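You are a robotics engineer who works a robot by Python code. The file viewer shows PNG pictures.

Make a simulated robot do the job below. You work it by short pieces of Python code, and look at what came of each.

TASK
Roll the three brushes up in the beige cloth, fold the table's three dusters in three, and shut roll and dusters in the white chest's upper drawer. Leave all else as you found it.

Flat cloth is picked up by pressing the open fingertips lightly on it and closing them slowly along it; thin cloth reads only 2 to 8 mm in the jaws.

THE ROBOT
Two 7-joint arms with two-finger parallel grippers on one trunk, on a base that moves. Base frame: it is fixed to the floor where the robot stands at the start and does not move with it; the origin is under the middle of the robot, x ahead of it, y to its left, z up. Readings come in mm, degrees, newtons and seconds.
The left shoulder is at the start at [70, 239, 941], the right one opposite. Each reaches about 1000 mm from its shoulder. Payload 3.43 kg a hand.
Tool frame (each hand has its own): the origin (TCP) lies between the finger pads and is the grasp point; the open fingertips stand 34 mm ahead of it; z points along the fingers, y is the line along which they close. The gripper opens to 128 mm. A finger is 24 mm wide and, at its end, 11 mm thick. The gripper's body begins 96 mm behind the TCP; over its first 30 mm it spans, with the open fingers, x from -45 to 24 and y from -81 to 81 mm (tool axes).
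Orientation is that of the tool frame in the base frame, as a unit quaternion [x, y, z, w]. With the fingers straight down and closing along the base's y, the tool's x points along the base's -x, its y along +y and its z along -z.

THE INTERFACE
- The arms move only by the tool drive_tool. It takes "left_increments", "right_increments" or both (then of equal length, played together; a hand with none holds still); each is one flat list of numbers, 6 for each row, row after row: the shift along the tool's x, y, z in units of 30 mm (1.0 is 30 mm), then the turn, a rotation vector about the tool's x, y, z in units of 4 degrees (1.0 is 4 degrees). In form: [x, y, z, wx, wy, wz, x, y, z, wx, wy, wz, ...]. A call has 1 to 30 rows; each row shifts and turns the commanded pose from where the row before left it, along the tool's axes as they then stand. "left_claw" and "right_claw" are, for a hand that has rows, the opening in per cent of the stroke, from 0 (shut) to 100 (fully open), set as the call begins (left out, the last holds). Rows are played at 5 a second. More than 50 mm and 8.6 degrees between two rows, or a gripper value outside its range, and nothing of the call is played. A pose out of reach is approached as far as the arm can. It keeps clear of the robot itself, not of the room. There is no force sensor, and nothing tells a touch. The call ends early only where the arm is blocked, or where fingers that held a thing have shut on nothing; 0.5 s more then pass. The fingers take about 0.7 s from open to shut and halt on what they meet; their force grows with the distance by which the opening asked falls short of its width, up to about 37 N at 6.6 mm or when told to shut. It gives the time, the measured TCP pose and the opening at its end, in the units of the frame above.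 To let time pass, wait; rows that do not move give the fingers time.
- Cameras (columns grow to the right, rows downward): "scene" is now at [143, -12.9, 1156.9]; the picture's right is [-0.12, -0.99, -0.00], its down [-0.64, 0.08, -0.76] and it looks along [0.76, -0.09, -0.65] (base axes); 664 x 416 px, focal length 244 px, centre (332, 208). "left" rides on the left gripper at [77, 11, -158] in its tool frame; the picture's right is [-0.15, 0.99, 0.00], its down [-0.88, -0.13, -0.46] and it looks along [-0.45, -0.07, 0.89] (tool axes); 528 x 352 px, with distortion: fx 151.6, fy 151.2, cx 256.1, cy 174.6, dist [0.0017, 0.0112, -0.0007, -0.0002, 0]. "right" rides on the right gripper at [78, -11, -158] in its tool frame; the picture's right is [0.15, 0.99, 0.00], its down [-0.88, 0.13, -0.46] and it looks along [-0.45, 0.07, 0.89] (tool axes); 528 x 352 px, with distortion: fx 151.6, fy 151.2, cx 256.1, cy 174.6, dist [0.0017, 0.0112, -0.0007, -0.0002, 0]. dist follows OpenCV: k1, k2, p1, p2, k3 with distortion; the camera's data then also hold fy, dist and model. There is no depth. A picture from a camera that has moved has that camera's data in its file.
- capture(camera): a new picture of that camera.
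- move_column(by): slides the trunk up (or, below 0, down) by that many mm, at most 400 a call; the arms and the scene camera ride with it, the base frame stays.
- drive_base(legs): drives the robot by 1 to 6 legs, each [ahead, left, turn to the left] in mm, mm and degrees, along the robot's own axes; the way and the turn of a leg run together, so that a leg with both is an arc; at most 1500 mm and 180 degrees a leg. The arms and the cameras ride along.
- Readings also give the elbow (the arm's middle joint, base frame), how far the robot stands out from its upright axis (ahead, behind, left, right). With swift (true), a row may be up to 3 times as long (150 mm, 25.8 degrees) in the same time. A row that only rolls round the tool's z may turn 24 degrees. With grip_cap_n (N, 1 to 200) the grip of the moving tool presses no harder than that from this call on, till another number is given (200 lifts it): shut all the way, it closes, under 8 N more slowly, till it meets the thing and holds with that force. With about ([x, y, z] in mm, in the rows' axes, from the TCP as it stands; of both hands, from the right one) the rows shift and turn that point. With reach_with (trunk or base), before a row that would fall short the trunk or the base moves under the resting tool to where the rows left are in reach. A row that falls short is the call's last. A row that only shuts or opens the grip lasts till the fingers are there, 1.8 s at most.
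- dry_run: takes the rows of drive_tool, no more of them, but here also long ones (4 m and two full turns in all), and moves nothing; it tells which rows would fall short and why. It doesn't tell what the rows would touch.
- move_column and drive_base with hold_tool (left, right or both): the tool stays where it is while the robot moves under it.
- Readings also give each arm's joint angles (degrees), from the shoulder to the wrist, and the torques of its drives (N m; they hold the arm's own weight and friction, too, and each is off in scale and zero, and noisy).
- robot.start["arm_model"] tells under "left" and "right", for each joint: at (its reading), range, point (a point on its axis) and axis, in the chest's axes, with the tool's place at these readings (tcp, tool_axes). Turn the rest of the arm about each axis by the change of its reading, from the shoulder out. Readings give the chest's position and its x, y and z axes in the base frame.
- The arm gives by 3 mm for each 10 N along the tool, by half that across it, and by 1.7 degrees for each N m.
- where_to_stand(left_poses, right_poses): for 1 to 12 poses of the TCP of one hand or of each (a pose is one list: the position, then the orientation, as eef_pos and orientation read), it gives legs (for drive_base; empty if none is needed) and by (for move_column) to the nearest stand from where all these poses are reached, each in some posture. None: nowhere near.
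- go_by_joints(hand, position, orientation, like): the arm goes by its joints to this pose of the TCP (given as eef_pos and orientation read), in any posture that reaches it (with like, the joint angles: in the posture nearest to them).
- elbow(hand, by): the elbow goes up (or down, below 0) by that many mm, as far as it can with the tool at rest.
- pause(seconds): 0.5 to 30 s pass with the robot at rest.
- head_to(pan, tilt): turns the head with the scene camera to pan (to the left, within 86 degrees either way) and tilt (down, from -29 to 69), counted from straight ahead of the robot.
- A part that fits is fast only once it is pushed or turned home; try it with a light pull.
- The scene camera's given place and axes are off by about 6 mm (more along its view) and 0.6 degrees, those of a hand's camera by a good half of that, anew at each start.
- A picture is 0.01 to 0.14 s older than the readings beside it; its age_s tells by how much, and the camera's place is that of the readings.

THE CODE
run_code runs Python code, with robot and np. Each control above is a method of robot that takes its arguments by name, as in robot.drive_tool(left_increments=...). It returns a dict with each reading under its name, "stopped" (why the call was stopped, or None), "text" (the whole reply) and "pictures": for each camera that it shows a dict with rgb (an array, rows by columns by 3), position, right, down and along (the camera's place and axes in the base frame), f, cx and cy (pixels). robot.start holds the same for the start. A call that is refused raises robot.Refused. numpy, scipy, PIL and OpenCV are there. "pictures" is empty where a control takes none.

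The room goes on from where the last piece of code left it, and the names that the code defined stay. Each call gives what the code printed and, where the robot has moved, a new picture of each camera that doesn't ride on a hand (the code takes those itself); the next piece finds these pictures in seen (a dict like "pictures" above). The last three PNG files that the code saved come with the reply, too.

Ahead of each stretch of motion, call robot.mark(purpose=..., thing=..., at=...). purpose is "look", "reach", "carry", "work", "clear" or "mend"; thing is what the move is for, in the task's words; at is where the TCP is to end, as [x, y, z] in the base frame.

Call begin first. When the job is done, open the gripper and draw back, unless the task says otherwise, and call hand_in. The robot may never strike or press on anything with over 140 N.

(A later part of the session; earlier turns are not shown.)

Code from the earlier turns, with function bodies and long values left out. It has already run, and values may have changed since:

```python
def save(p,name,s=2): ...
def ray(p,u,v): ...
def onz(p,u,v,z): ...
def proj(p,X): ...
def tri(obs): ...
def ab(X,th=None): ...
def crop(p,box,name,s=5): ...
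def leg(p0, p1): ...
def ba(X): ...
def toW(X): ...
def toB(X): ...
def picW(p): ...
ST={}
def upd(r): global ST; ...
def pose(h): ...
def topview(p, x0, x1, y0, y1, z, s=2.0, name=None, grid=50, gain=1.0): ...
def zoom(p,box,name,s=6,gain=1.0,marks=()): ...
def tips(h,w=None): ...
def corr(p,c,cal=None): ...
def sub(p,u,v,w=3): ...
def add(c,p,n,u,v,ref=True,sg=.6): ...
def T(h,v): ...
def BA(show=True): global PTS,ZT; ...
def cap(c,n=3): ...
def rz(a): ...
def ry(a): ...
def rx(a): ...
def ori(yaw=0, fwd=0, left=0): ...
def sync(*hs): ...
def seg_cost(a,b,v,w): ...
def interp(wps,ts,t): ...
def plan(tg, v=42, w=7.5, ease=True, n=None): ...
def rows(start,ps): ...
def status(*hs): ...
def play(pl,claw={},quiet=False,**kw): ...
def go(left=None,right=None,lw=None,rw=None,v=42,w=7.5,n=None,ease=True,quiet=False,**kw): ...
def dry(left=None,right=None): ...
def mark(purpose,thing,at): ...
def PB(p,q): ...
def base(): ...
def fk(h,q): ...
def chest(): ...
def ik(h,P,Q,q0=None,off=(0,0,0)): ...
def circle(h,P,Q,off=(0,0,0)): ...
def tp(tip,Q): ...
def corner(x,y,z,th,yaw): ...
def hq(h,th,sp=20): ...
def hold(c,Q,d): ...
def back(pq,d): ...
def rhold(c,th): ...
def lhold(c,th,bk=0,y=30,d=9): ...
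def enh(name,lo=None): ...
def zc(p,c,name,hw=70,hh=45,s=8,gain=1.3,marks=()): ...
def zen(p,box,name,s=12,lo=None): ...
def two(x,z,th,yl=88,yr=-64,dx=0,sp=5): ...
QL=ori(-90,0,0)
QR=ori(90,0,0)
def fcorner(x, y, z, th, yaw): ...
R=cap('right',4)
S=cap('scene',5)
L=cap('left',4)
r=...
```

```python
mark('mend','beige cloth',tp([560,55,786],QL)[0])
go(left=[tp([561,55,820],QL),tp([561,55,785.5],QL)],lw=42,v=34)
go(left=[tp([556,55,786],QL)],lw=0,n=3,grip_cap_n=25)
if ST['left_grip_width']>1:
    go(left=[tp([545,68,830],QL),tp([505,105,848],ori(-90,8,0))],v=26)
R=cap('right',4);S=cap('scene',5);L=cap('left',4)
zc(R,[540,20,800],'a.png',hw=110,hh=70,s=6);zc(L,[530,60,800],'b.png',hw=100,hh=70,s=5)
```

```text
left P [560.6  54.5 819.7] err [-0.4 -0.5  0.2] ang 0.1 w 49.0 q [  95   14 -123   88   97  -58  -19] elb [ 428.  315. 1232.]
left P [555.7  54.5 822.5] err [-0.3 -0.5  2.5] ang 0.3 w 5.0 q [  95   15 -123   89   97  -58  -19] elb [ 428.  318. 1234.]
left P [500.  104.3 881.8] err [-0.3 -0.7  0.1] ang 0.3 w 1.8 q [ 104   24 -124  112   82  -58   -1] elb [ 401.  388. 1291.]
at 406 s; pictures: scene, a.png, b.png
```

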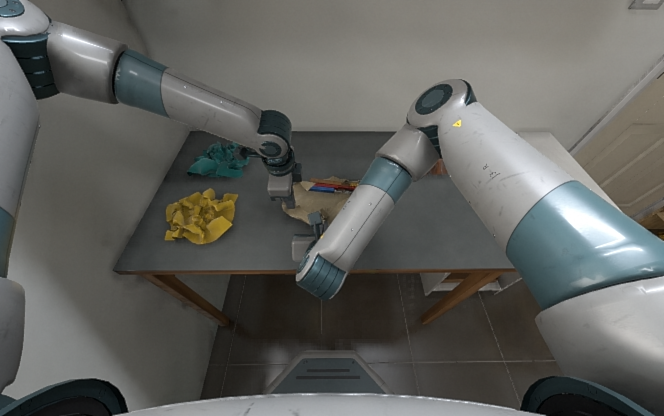

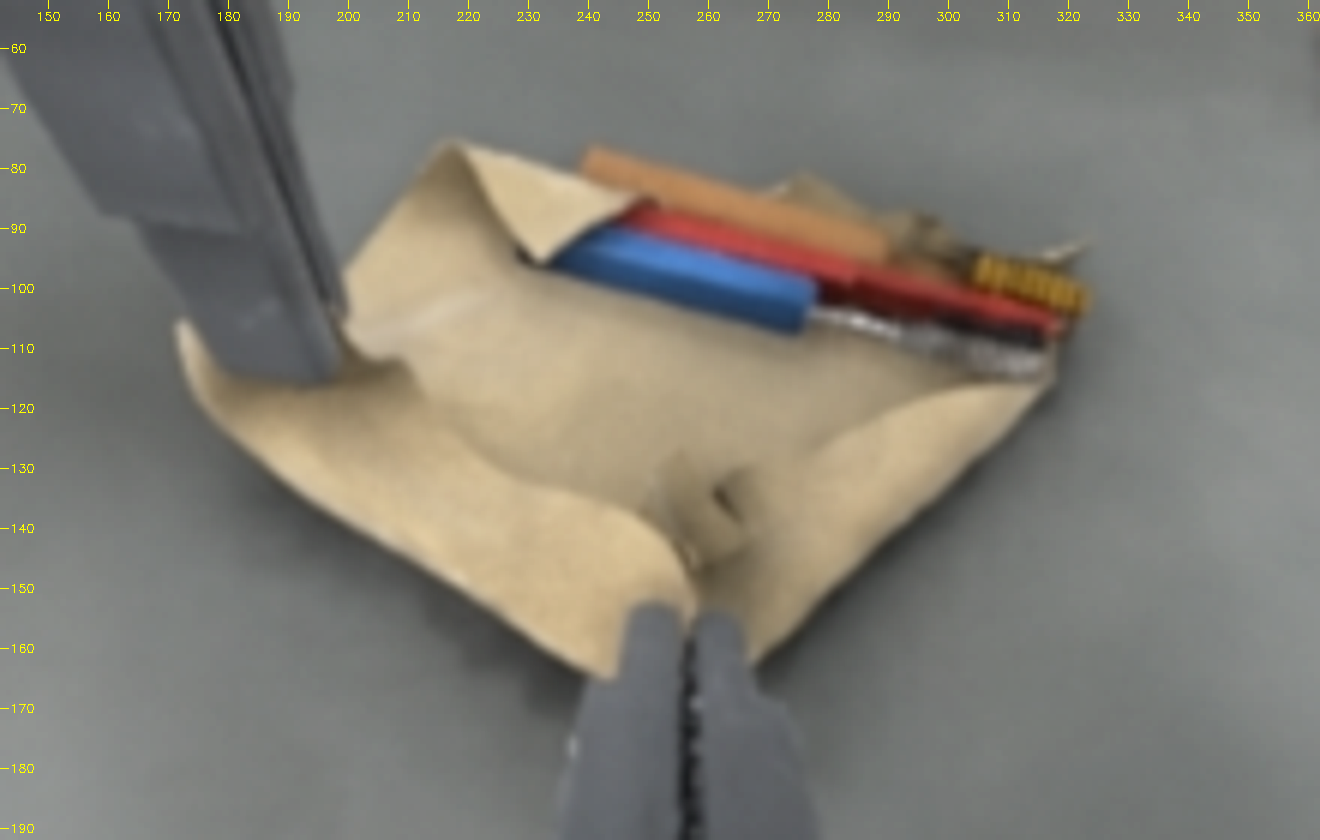

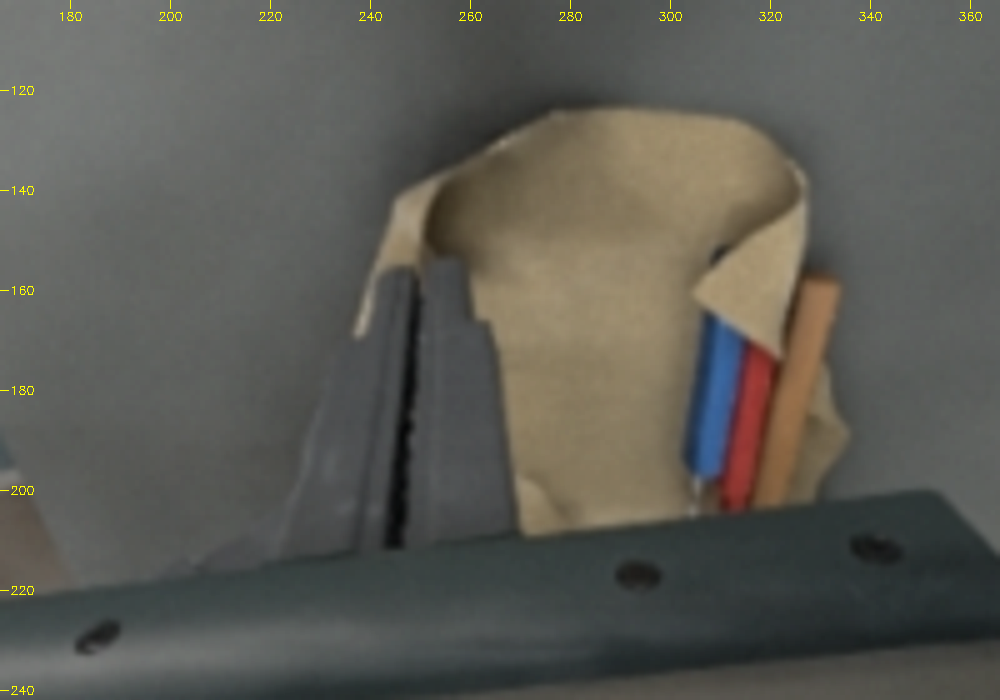

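```python
go(left=[tp([468,128,822],ori(-90,18,0))],right=[tp([452,0,796],ori(180,52))],v=26,quiet=True)
go(rw=30,n=1,quiet=True)
mark('mend','beige cloth',tp([535,-15,786],QR)[0])
go(right=[tp([435,-8,825],ori(180,46)),tp([480,-45,860],ori(135,20)),tp([535,-30,850],QR)],left=[tp([462,134,812],ori(-90,18,0))]*3,rw=44,w=8.4)
R=cap('right',4);S=cap('scene',5);L=cap('left',4)
zc(R,[530,-30,790],'a.png',hw=90,hh=70,s=7);topview(S,420,740,-170,170,783,s=3,name='c.png',gain=1.2);topview(R,420,700,-170,60,786,s=4,name='b.png');None
```

```text
left P [451.  133.4 844.8] err [-0.5 -0.6  0.5] ang 0.1 w 1.8 q [  98   30 -126  127   55  -66   19] elb [ 391.  424. 1242.]
right P [534.  -30.2 884.2] err [-1.  -0.2  0.2] ang 0.2 w 43.9 q [ 86  18 -97  94  85 -82 -14] elb [ 418. -347. 1174.]
at 412 s; pictures: scene, a.png, c.png, b.png
```

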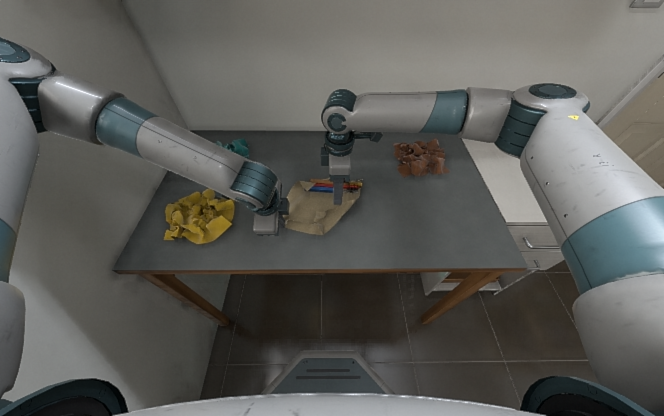

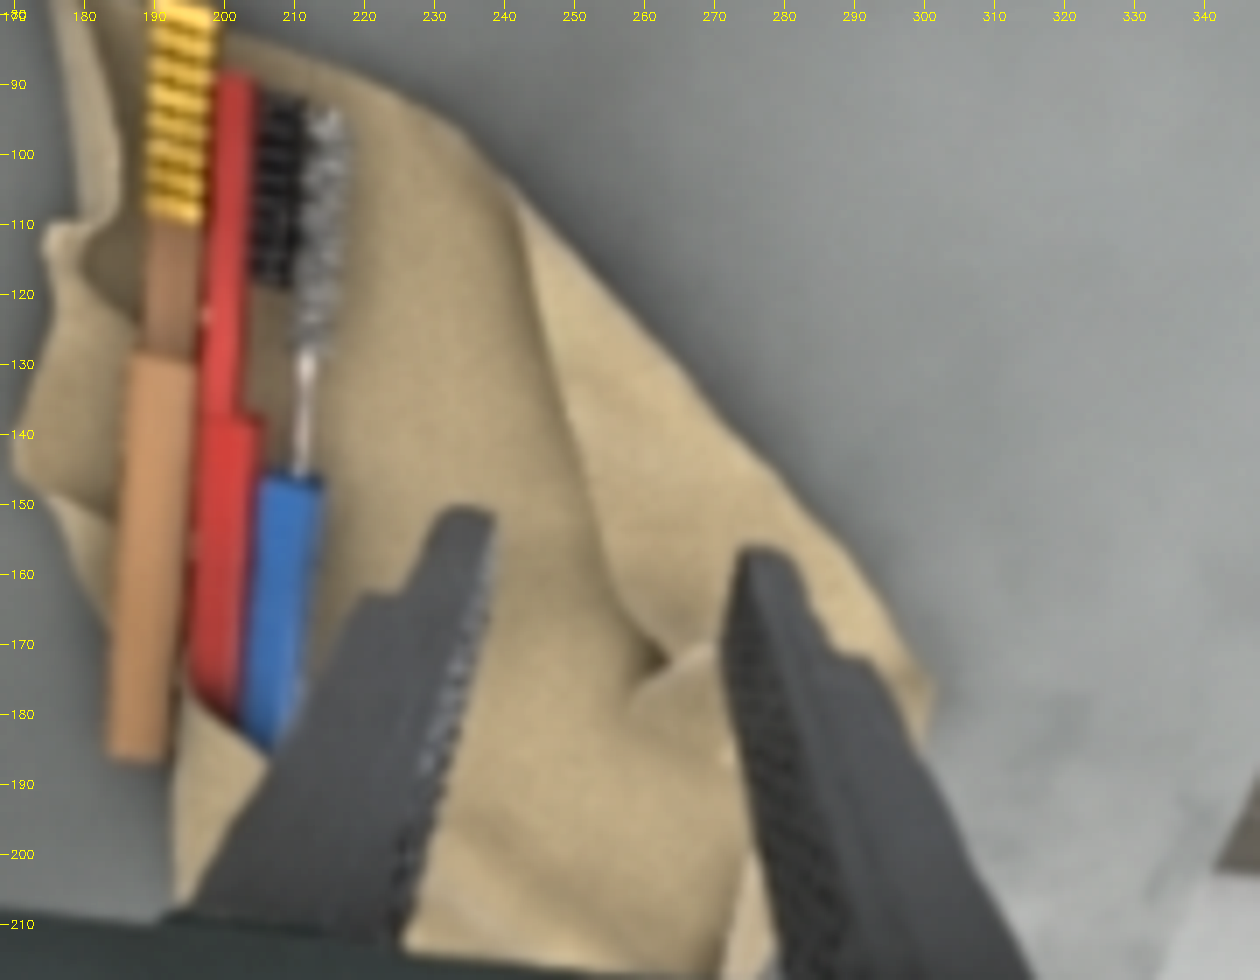

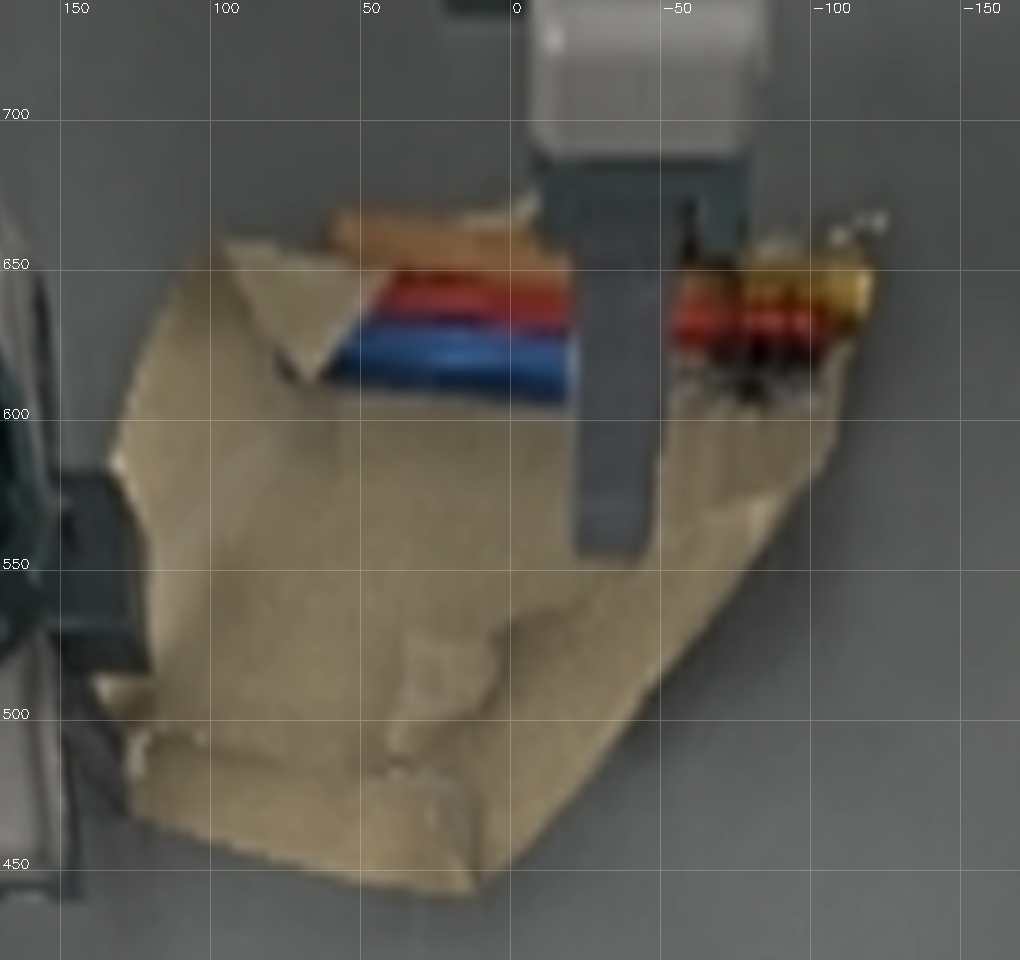

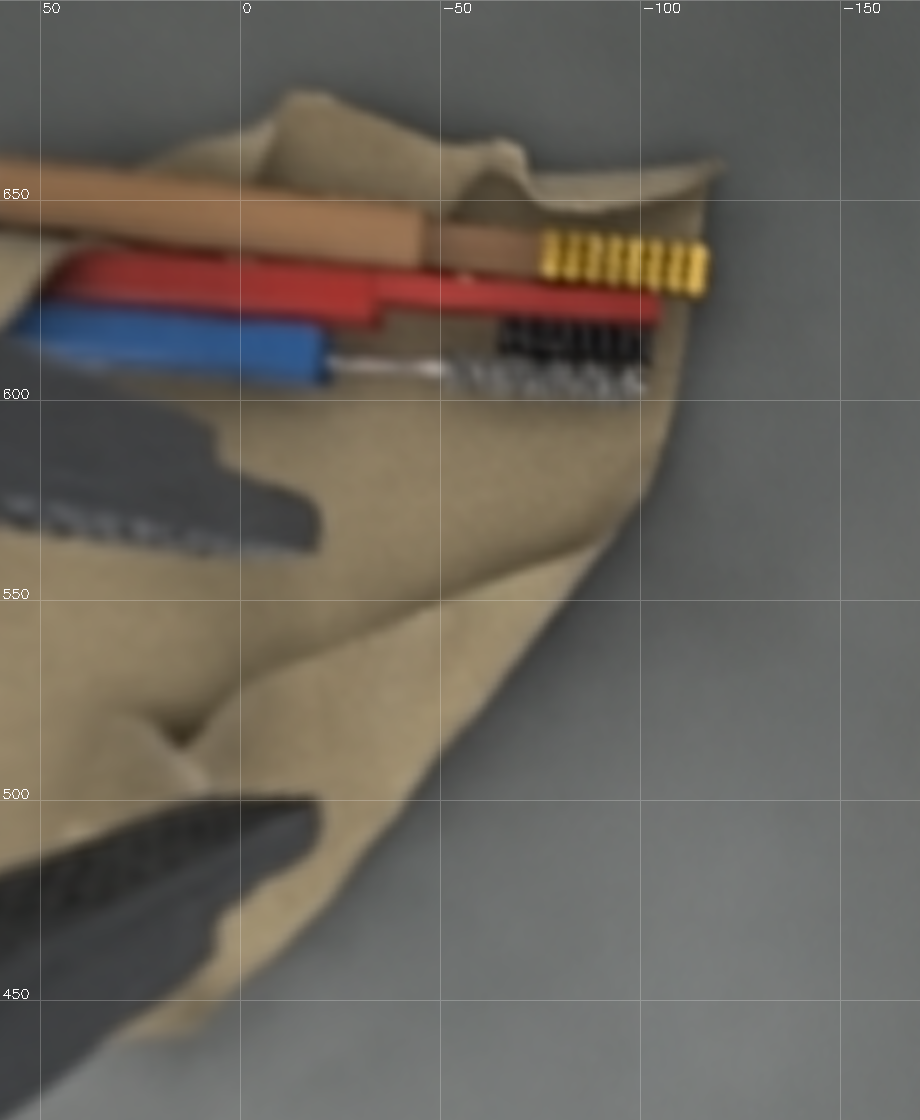

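```python
go(right=[tp([516,20,822],QR),tp([516,20,786.5],QR)],v=30)
go(right=[tp([511,20,786.5],QR)],rw=0,n=3,grip_cap_n=25)
if ST['right_grip_width']>1:
    go(right=[tp([508,5,835],QR),tp([490,-40,850],ori(90,8,0)),tp([468,-72,825],ori(90,18,0))],v=26)
R=cap('right',4);S=cap('scene',5);L=cap('left',4)
topview(S,400,740,-170,190,783,s=3,name='c.png',gain=1.2);zc(R,[520,-30,790],'a.png',hw=90,hh=70,s=6);zc(L,[520,70,790],'b.png',hw=90,hh=70,s=6)
```

```text
right P [515.2  19.7 820.9] err [-0.8 -0.3  0.4] ang 0.1 w 43.9 q [  80   12 -100   90   80  -78  -10] elb [ 422. -300. 1134.]
right P [510.3  19.9 820.9] err [-0.7 -0.1  0.4] ang 0.1 w 8.2 q [  80   12 -100   91   80  -78   -9] elb [ 421. -300. 1133.]
right P [456.9 -71.5 858.3] err [-0.6  0.5  1. ] ang 0.4 w 1.8 q [  83   26 -104  123   57  -82   12] elb [ 398. -403. 1159.]
at 418 s; pictures: scene, c.png, a.png, b.png
```

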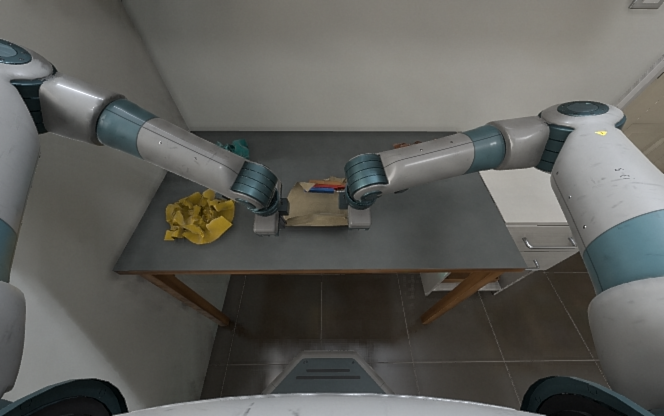

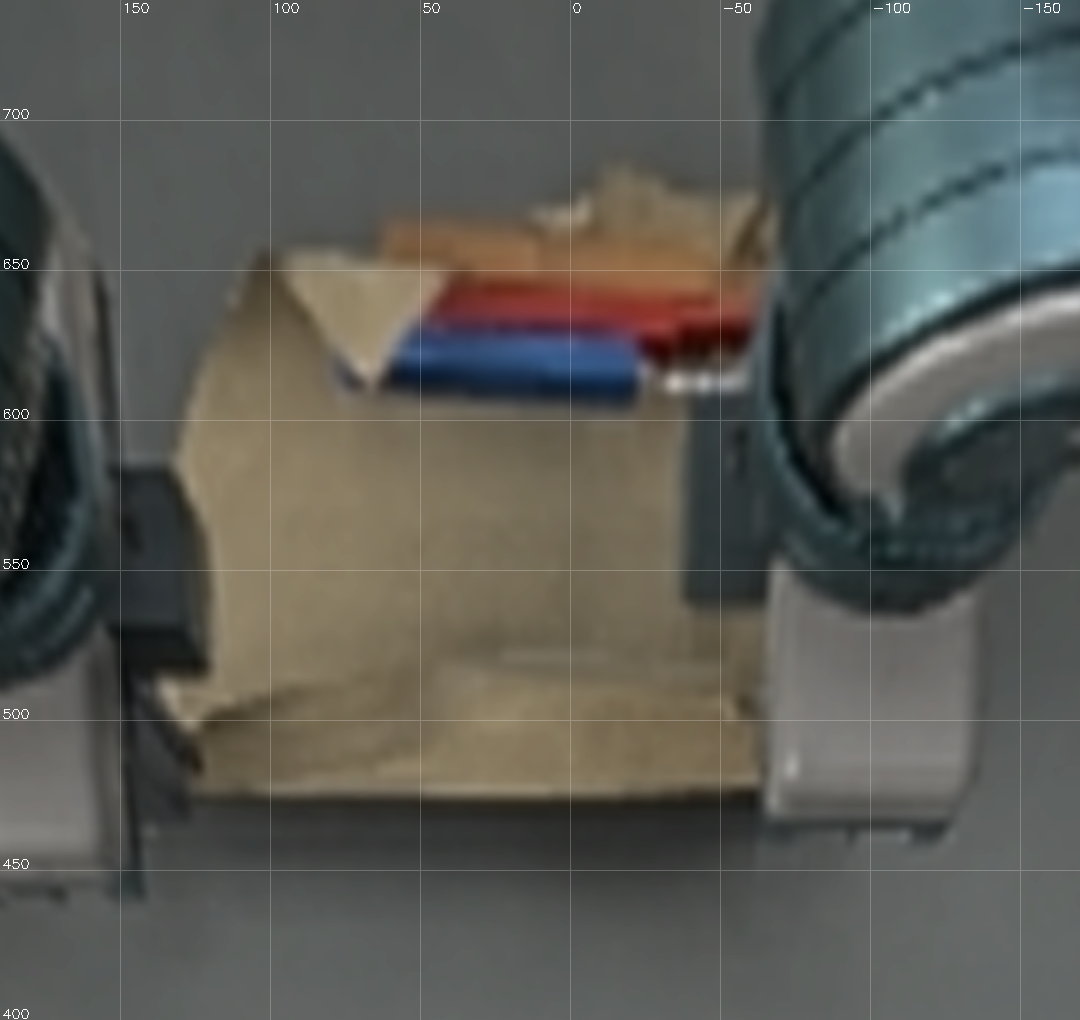

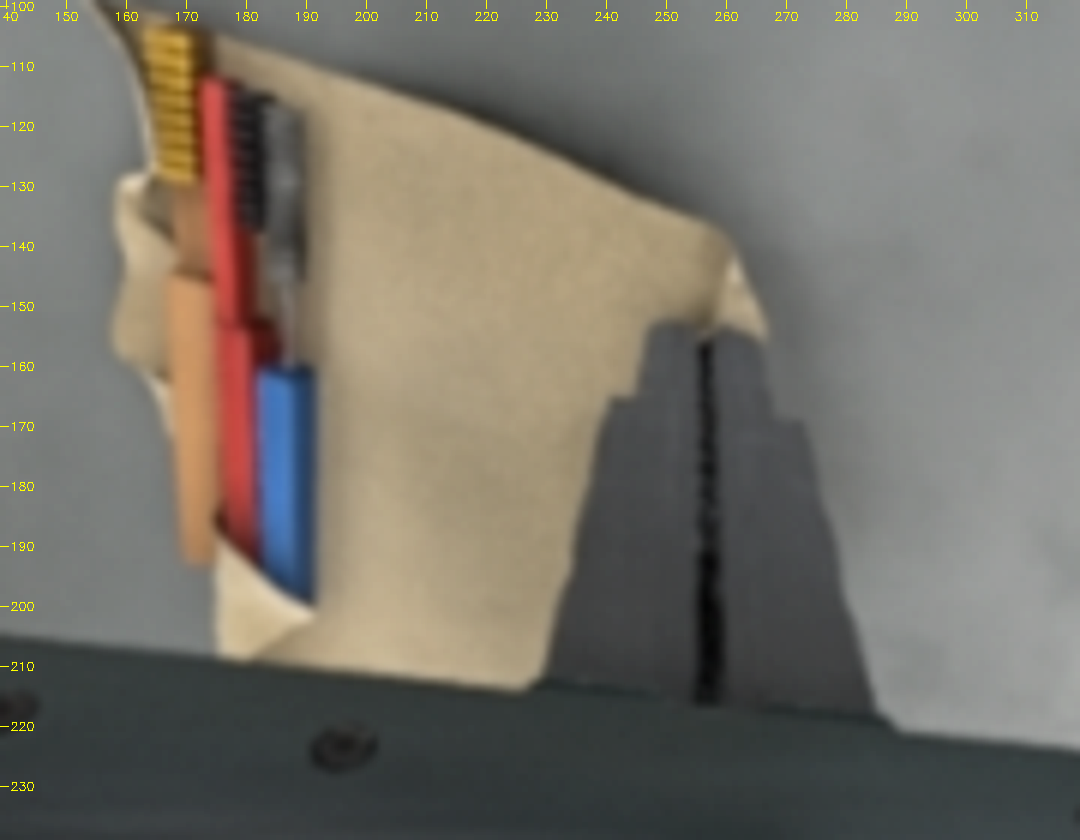

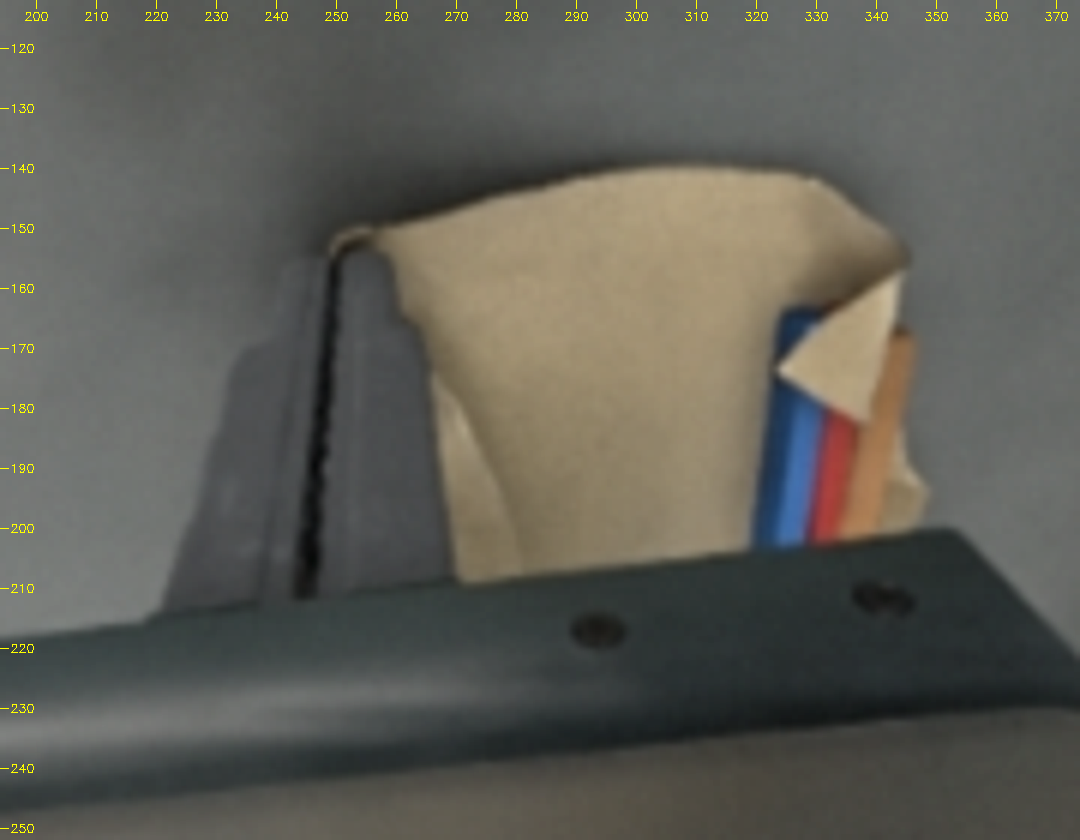

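```python
go(left=[tp([458,136,791],ori(-90,18,0))],right=[tp([458,-82,791],ori(90,18,0))],v=20)
go(rw=24,n=1,quiet=True)
mark('reach','wooden brush',tp([646,-20,784],QR)[0])
go(right=[tp([462,-84,830],ori(90,15,0)),tp([560,-50,850],QR),tp([646,-20,832],ori(84,0,0))],rw=28)
R=cap('right',4);S=cap('scene',5);L=cap('left',4)
topview(S,400,740,-170,190,783,s=3,name='c.png',gain=1.2);zc(R,[630,-20,790],'a.png',hw=70,hh=70,s=7);topview(R,580,700,-140,80,792,s=5,name='b.png');None
```

```text
left P [447.4 133.4 824.4] err [-0.1 -2.6  1.1] ang 0.6 w 1.8 q [  95   30 -126  126   52  -65   20] elb [ 392.  425. 1224.]
right P [447.2 -80.3 824.4] err [-0.3  1.7  1.1] ang 0.6 w 1.9 q [  80   27 -107  123   52  -80   12] elb [ 390. -410. 1135.]
right P [645.1 -19.  866.9] err [-0.9  1.   0.9] ang 0.6 w 27.9 q [ 84   9 -98  64  89 -80 -28] elb [ 429. -276. 1166.]
at 422 s; pictures: scene, c.png, a.png, b.png
```

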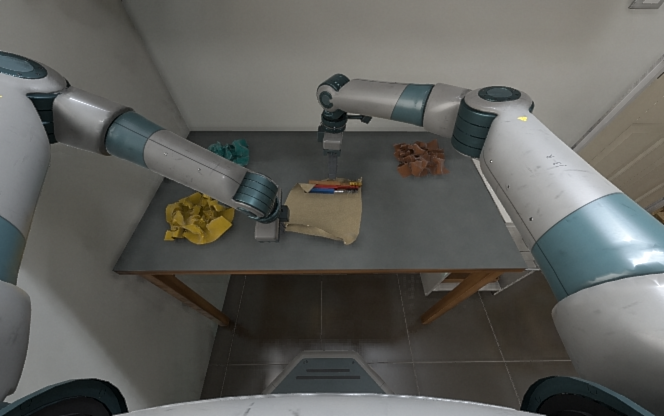

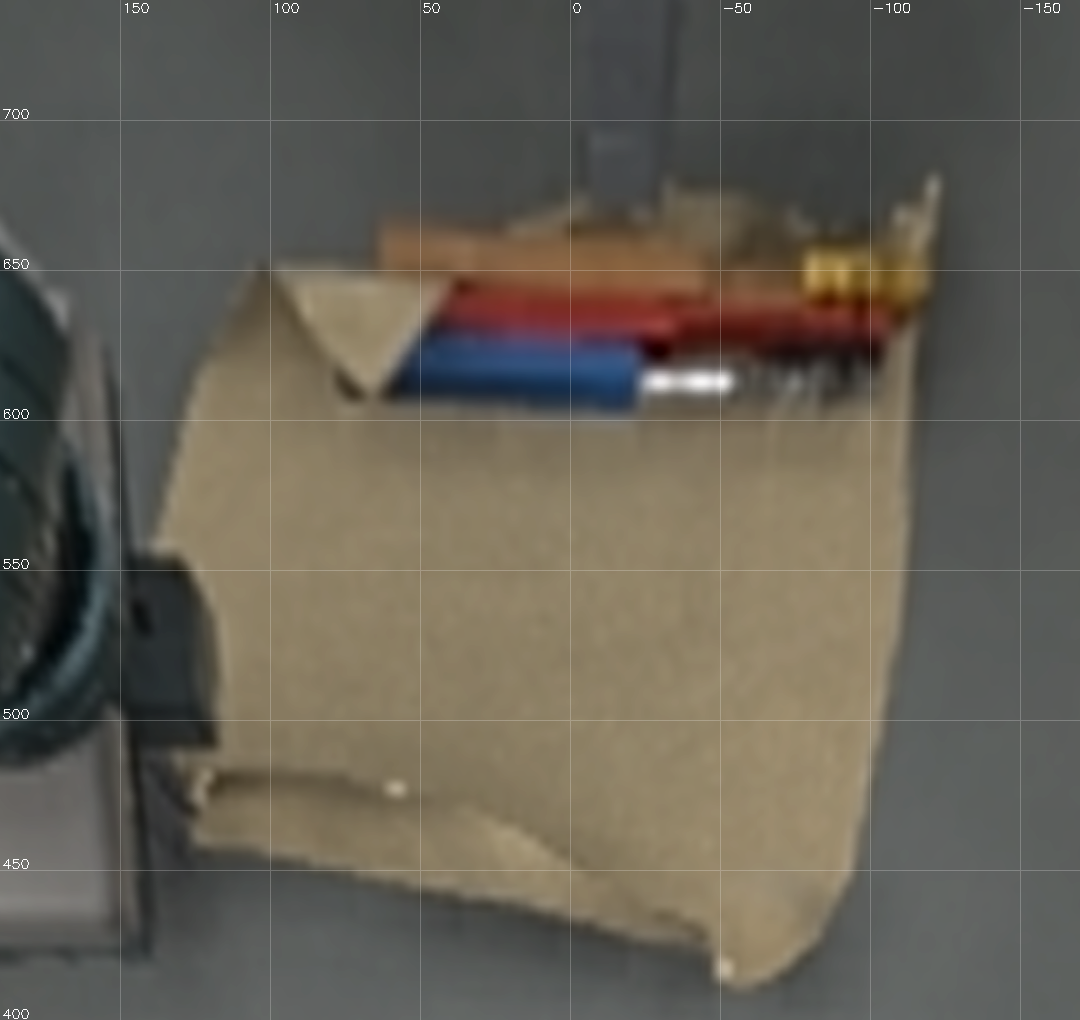

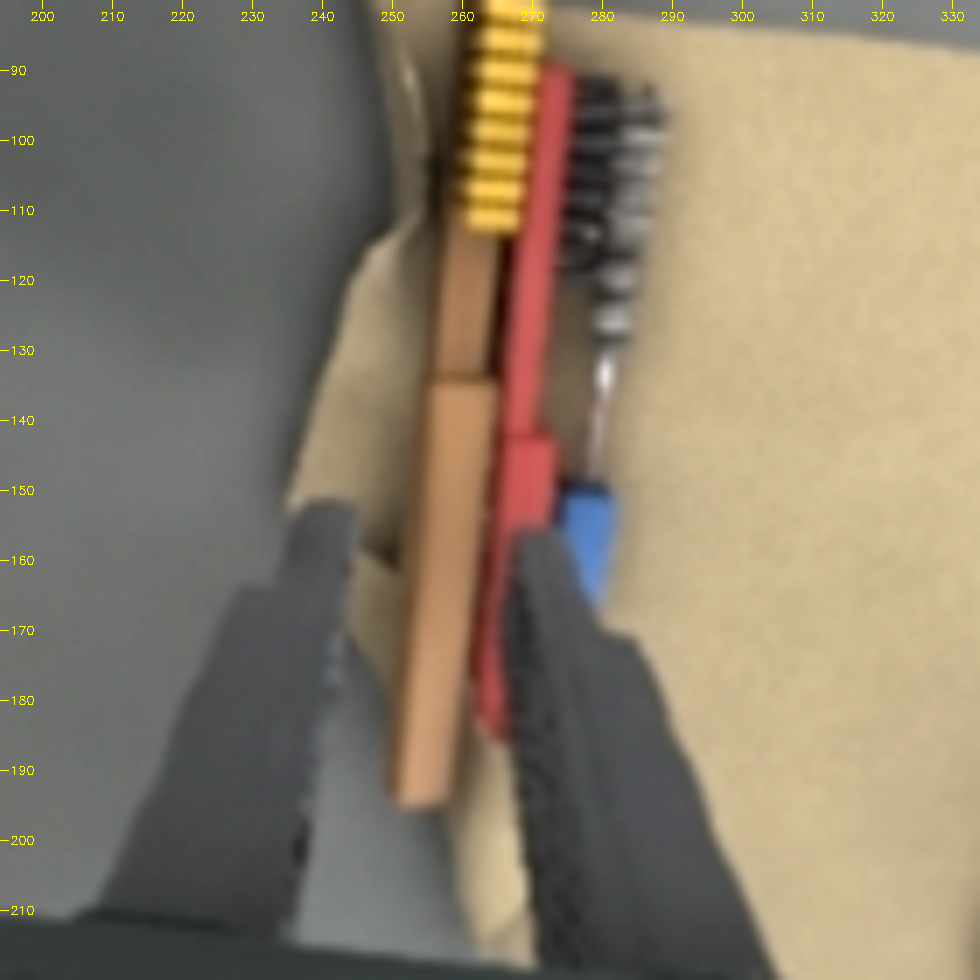

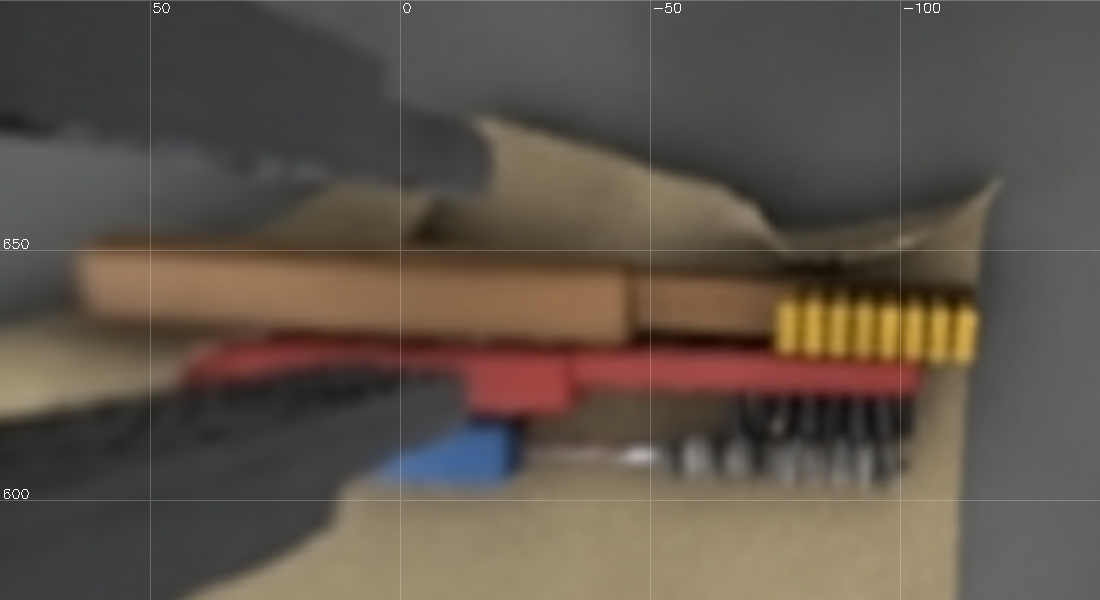

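```python
Qb=ori(88,0,0)
mark('reach','red brush',tp([597,-8,795],Qb)[0])
go(right=[tp([597,-8,812],Qb),tp([597,-8,795.5],Qb)],rw=44,v=24)
R=cap('right',4);zc(R,[615,-20,790],'a.png',hw=60,hh=50,s=8)
```

```text
right P [596.6  -7.2 830. ] err [-0.4  0.8  0.5] ang 0.3 w 43.9 q [ 81  11 -99  75  84 -77 -23] elb [ 424. -292. 1144.]
at 424 s; pictures: scene, a.png
```

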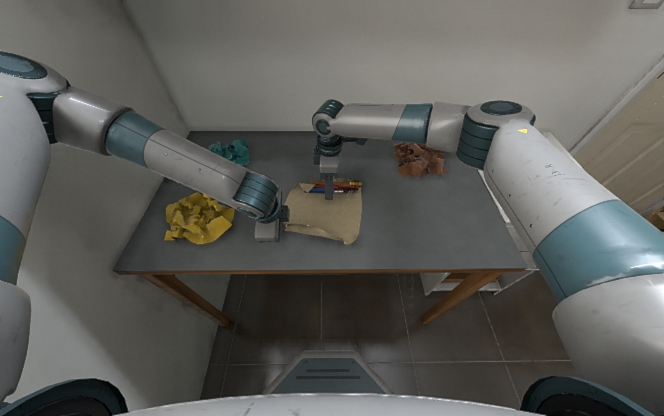

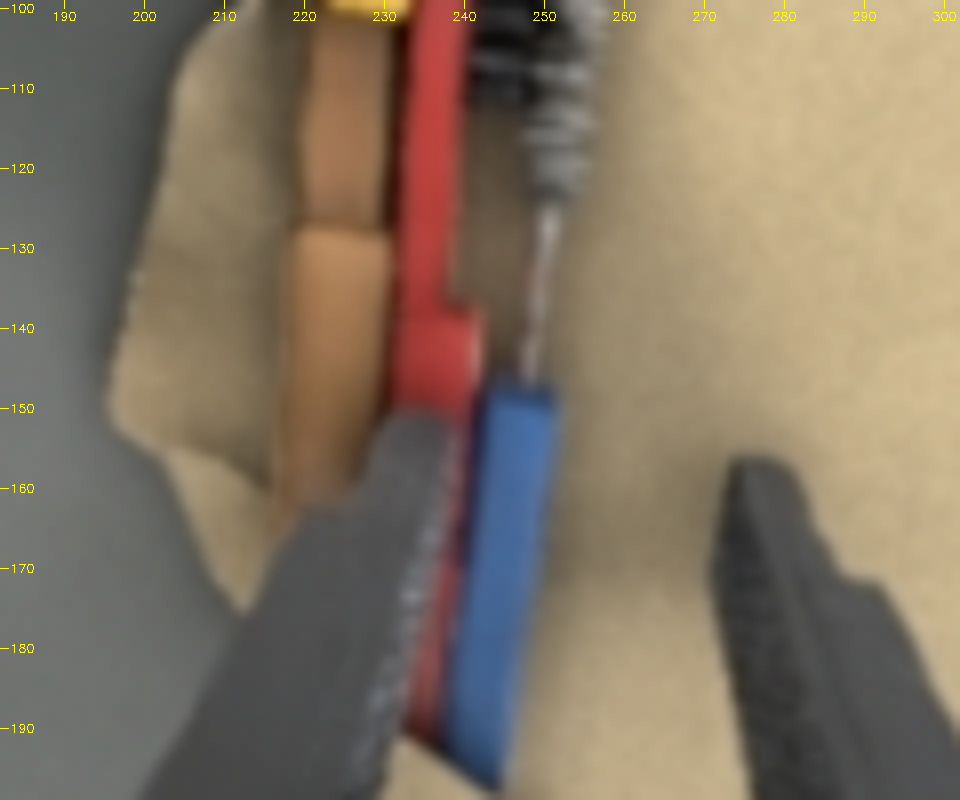

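```python
mark('work','red brush',tp([577,-8,794],Qb)[0])
go(right=[tp([596,-8,794],Qb),tp([577,-8,794],Qb)],v=10)
R=cap('right',4);zc(R,[610,-20,790],'a.png',hw=60,hh=60,s=7);topview(R,560,700,-140,80,792,s=5,name='b.png');None
```

```text
right P [576.6  -7.2 829.8] err [-0.4  0.8  1.8] ang 0.4 w 43.9 q [  82   12 -100   80   84  -77  -19] elb [ 424. -302. 1148.]
at 425 s; pictures: scene, a.png, b.png
```

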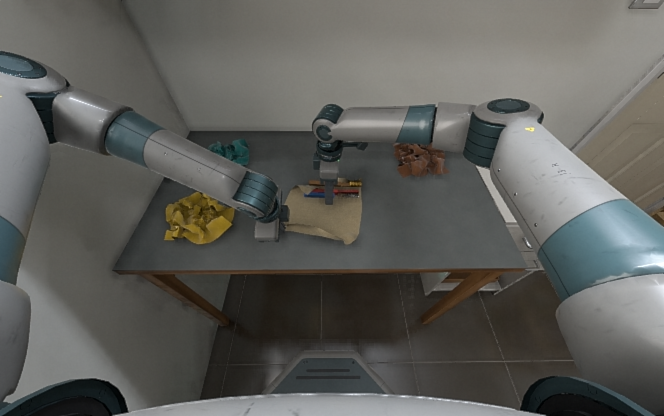

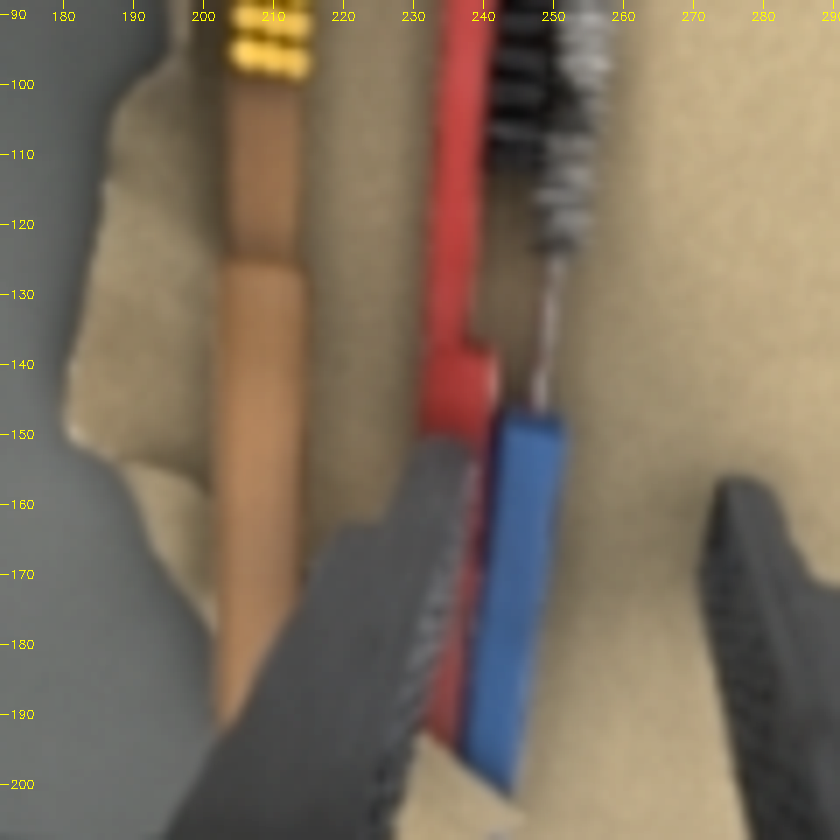

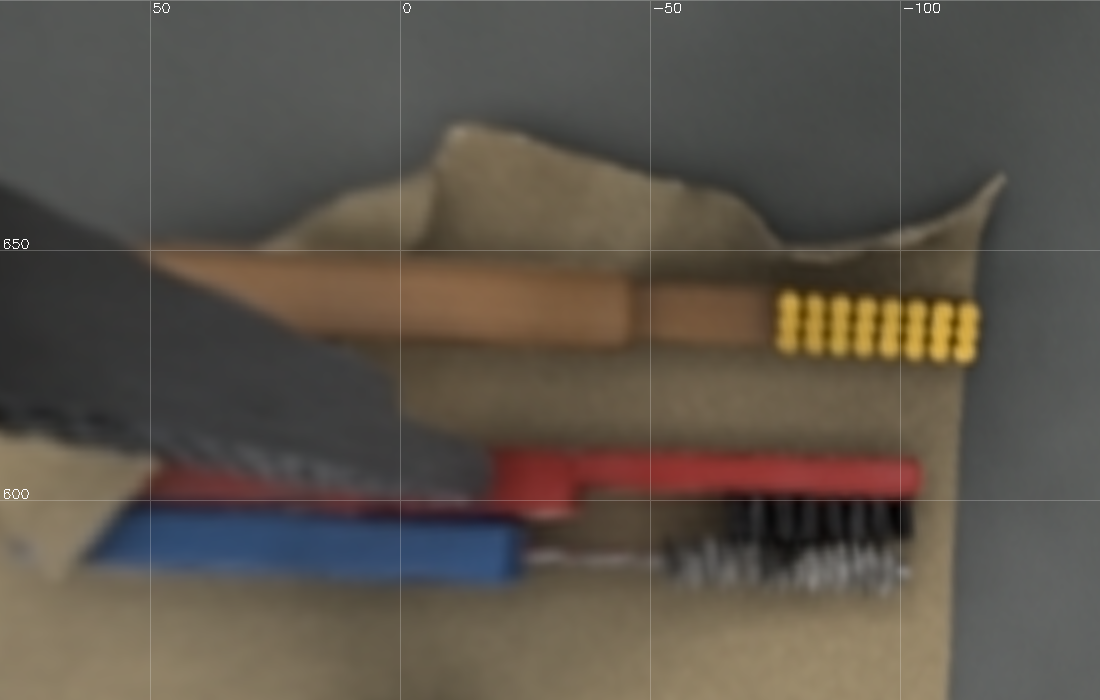

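```python
mark('carry','red and blue brushes',tp([577,22,784],Qb)[0])
go(right=[tp([580,-6,800],Qb),tp([593,-2,800],Qb),tp([593,-2,784],Qb)],v=16,quiet=True)
go(right=[tp([597,-2,784],Qb)],rw=0,n=4,grip_cap_n=8)
go(right=[tp([578,29,784],Qb)],v=14)
go(rw=36,n=1,quiet=True)
mark('reach','wooden brush',tp([640,-22,785],Qb)[0])
go(right=[tp([578,29,808],Qb),tp([640,-22,815],Qb)],rw=34,v=30)
R=cap('right',4);zc(R,[600,-10,790],'a.png',hw=80,hh=65,s=7);topview(R,540,700,-140,120,792,s=4,name='b.png');S=cap('scene',4);topview(S,400,740,-170,190,783,s=3,name='c.png',gain=1.2);None
```

```text
right P [596.1  -0.8 818.3] err [-0.9  1.2  0.3] ang 0.4 w 27.1 q [  81   10 -100   73   84  -77  -23] elb [ 424. -284. 1138.]
right P [577.7  29.8 818.3] err [-0.3  0.8  0.3] ang 0.3 w 27.1 q [  81    7 -100   75   84  -77  -19] elb [ 426. -264. 1138.]
right P [639.9 -21.4 849.6] err [-0.1  0.6  0.6] ang 0.2 w 33.1 q [ 82   9 -97  66  87 -79 -31] elb [ 426. -281. 1153.]
at 436 s; pictures: scene, a.png, b.png, c.png
```

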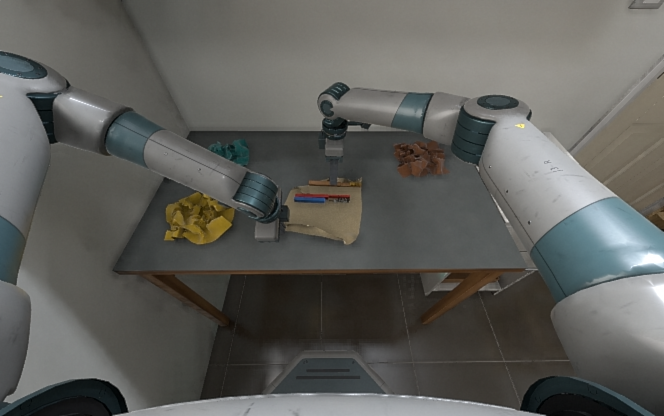

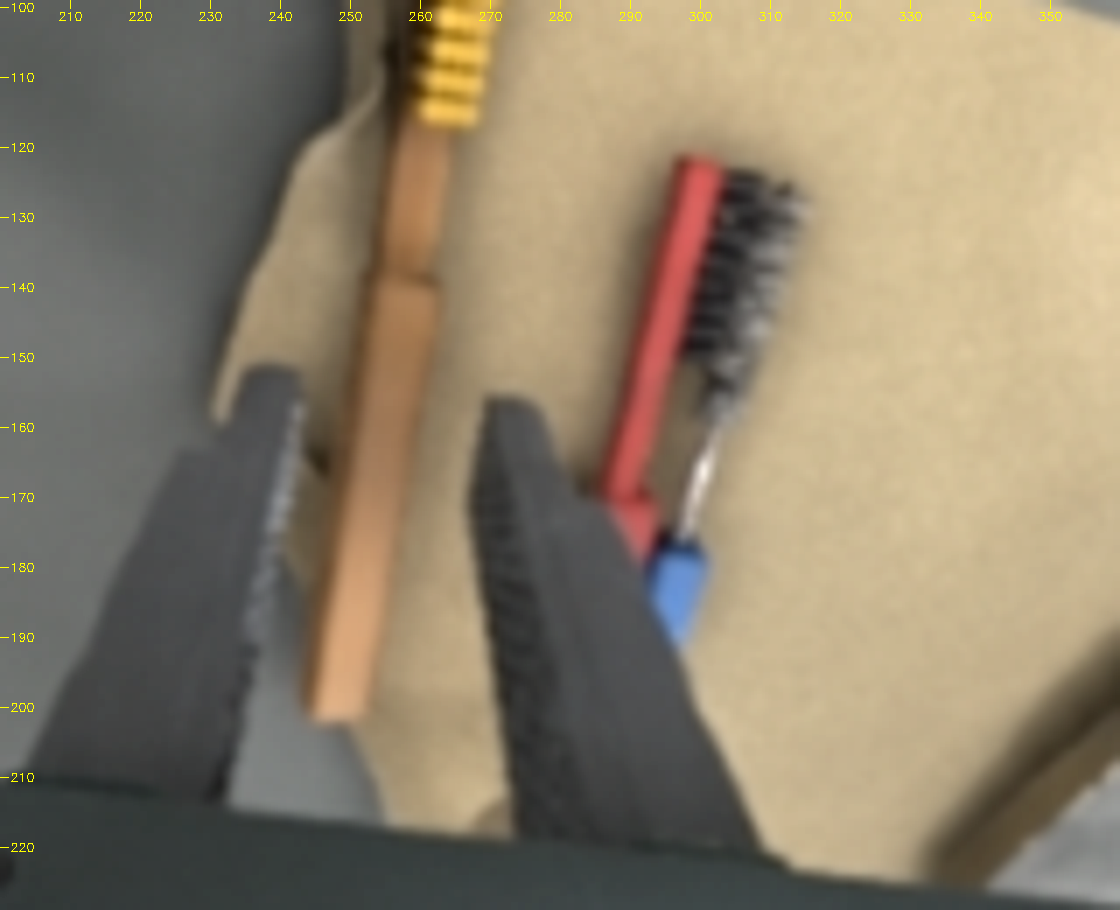

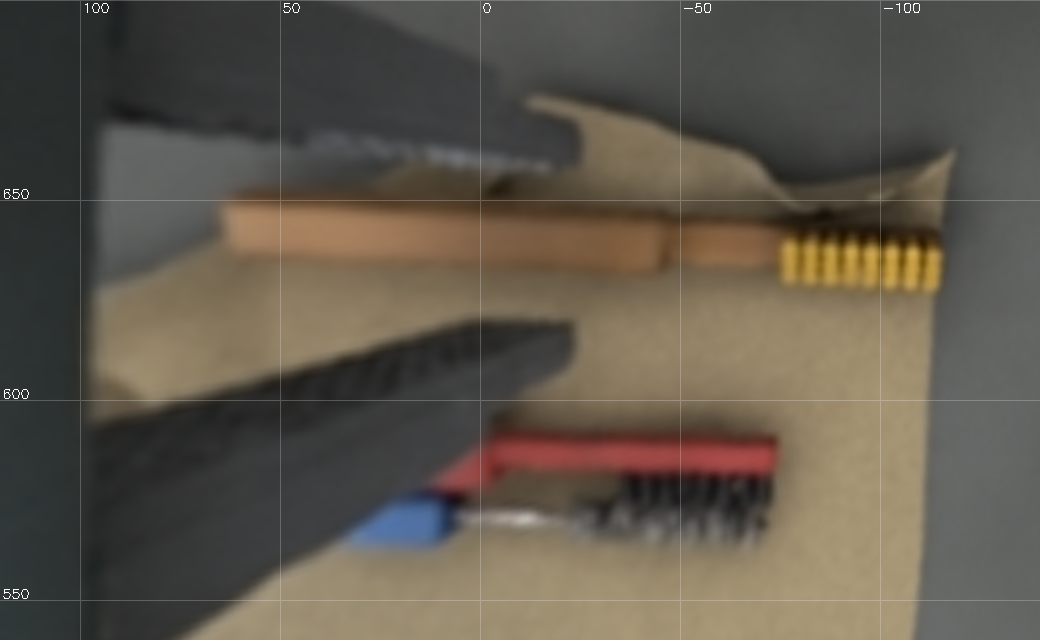

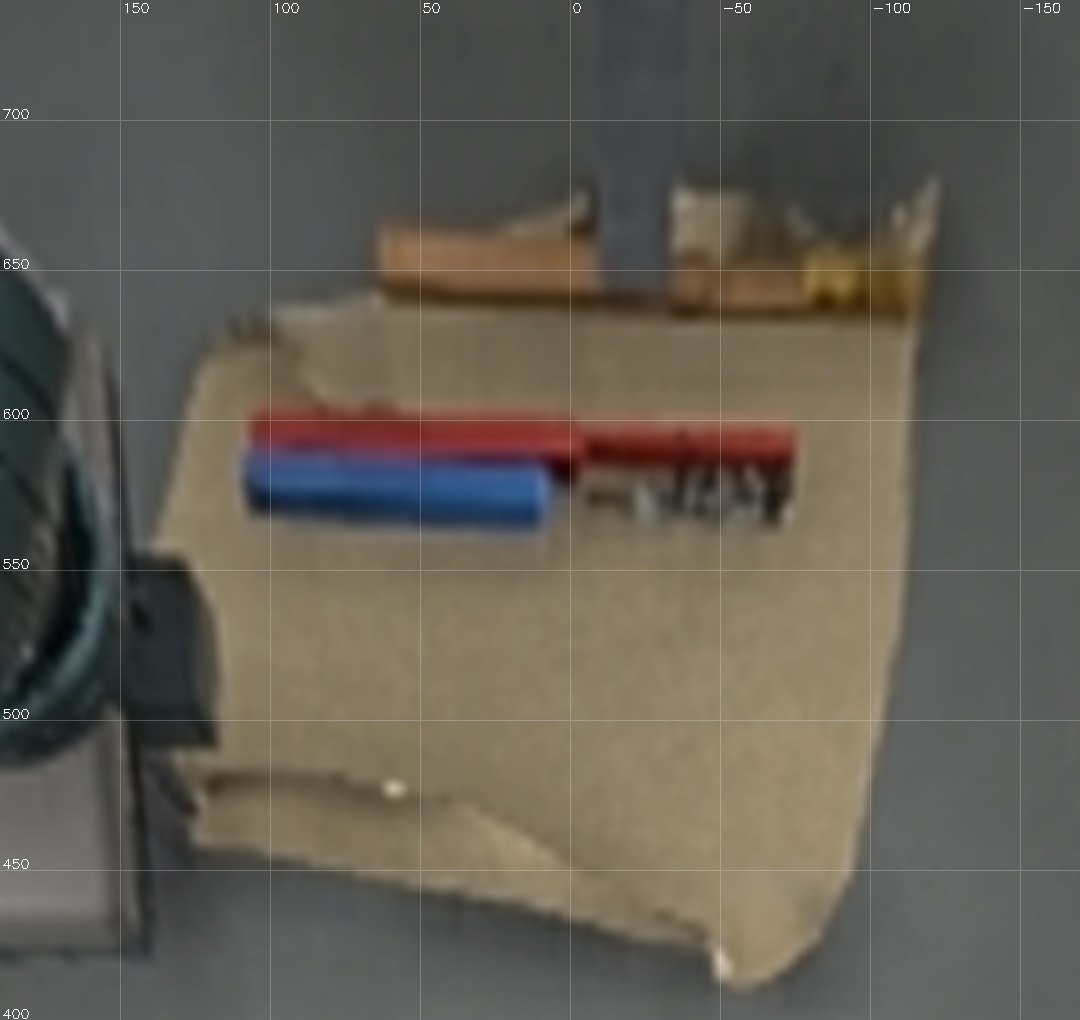

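```python
go(right=[tp([639.5,-22,785],Qb)],rw=27,v=20,quiet=True)
go(rw=0,n=2,grip_cap_n=15)
mark('carry','wooden brush',tp([543,18,785],ori(90,0,0))[0])
Qc=ori(89.5,0,0)
go(right=[tp([636,-20,812],Qb),tp([590,0,820],Qc),tp([545,18,812],Qc),tp([543,18,785.5],Qc)],v=26)
go(rw=21,n=1,quiet=True)
go(right=[tp([543,18,800],Qc),tp([512,18,800],Qc),tp([512,18,785],Qc),tp([526.5,18,785],Qc)],v=16)
R=cap('right',4);zc(R,[570,0,790],'a.png',hw=80,hh=65,s=7);S=cap('scene',4);topview(S,400,740,-170,190,783,s=3,name='c.png',gain=1.2);None
```

```text
right P [639.  -21.7 819.8] err [-0.5  0.3  0.8] ang 0.0 w 15.3 q [ 81   9 -99  64  86 -77 -32] elb [ 425. -276. 1138.]
right P [542.3  18.6 820.6] err [-0.7  0.6  1.1] ang 0.3 w 15.3 q [  81   10 -101   84   83  -77  -14] elb [ 424. -289. 1142.]
right P [525.9  18.2 820. ] err [-0.6  0.2  1. ] ang 0.3 w 21.3 q [  81   11 -101   88   81  -77  -11] elb [ 423. -295. 1139.]
at 448 s; pictures: scene, a.png, c.png
```

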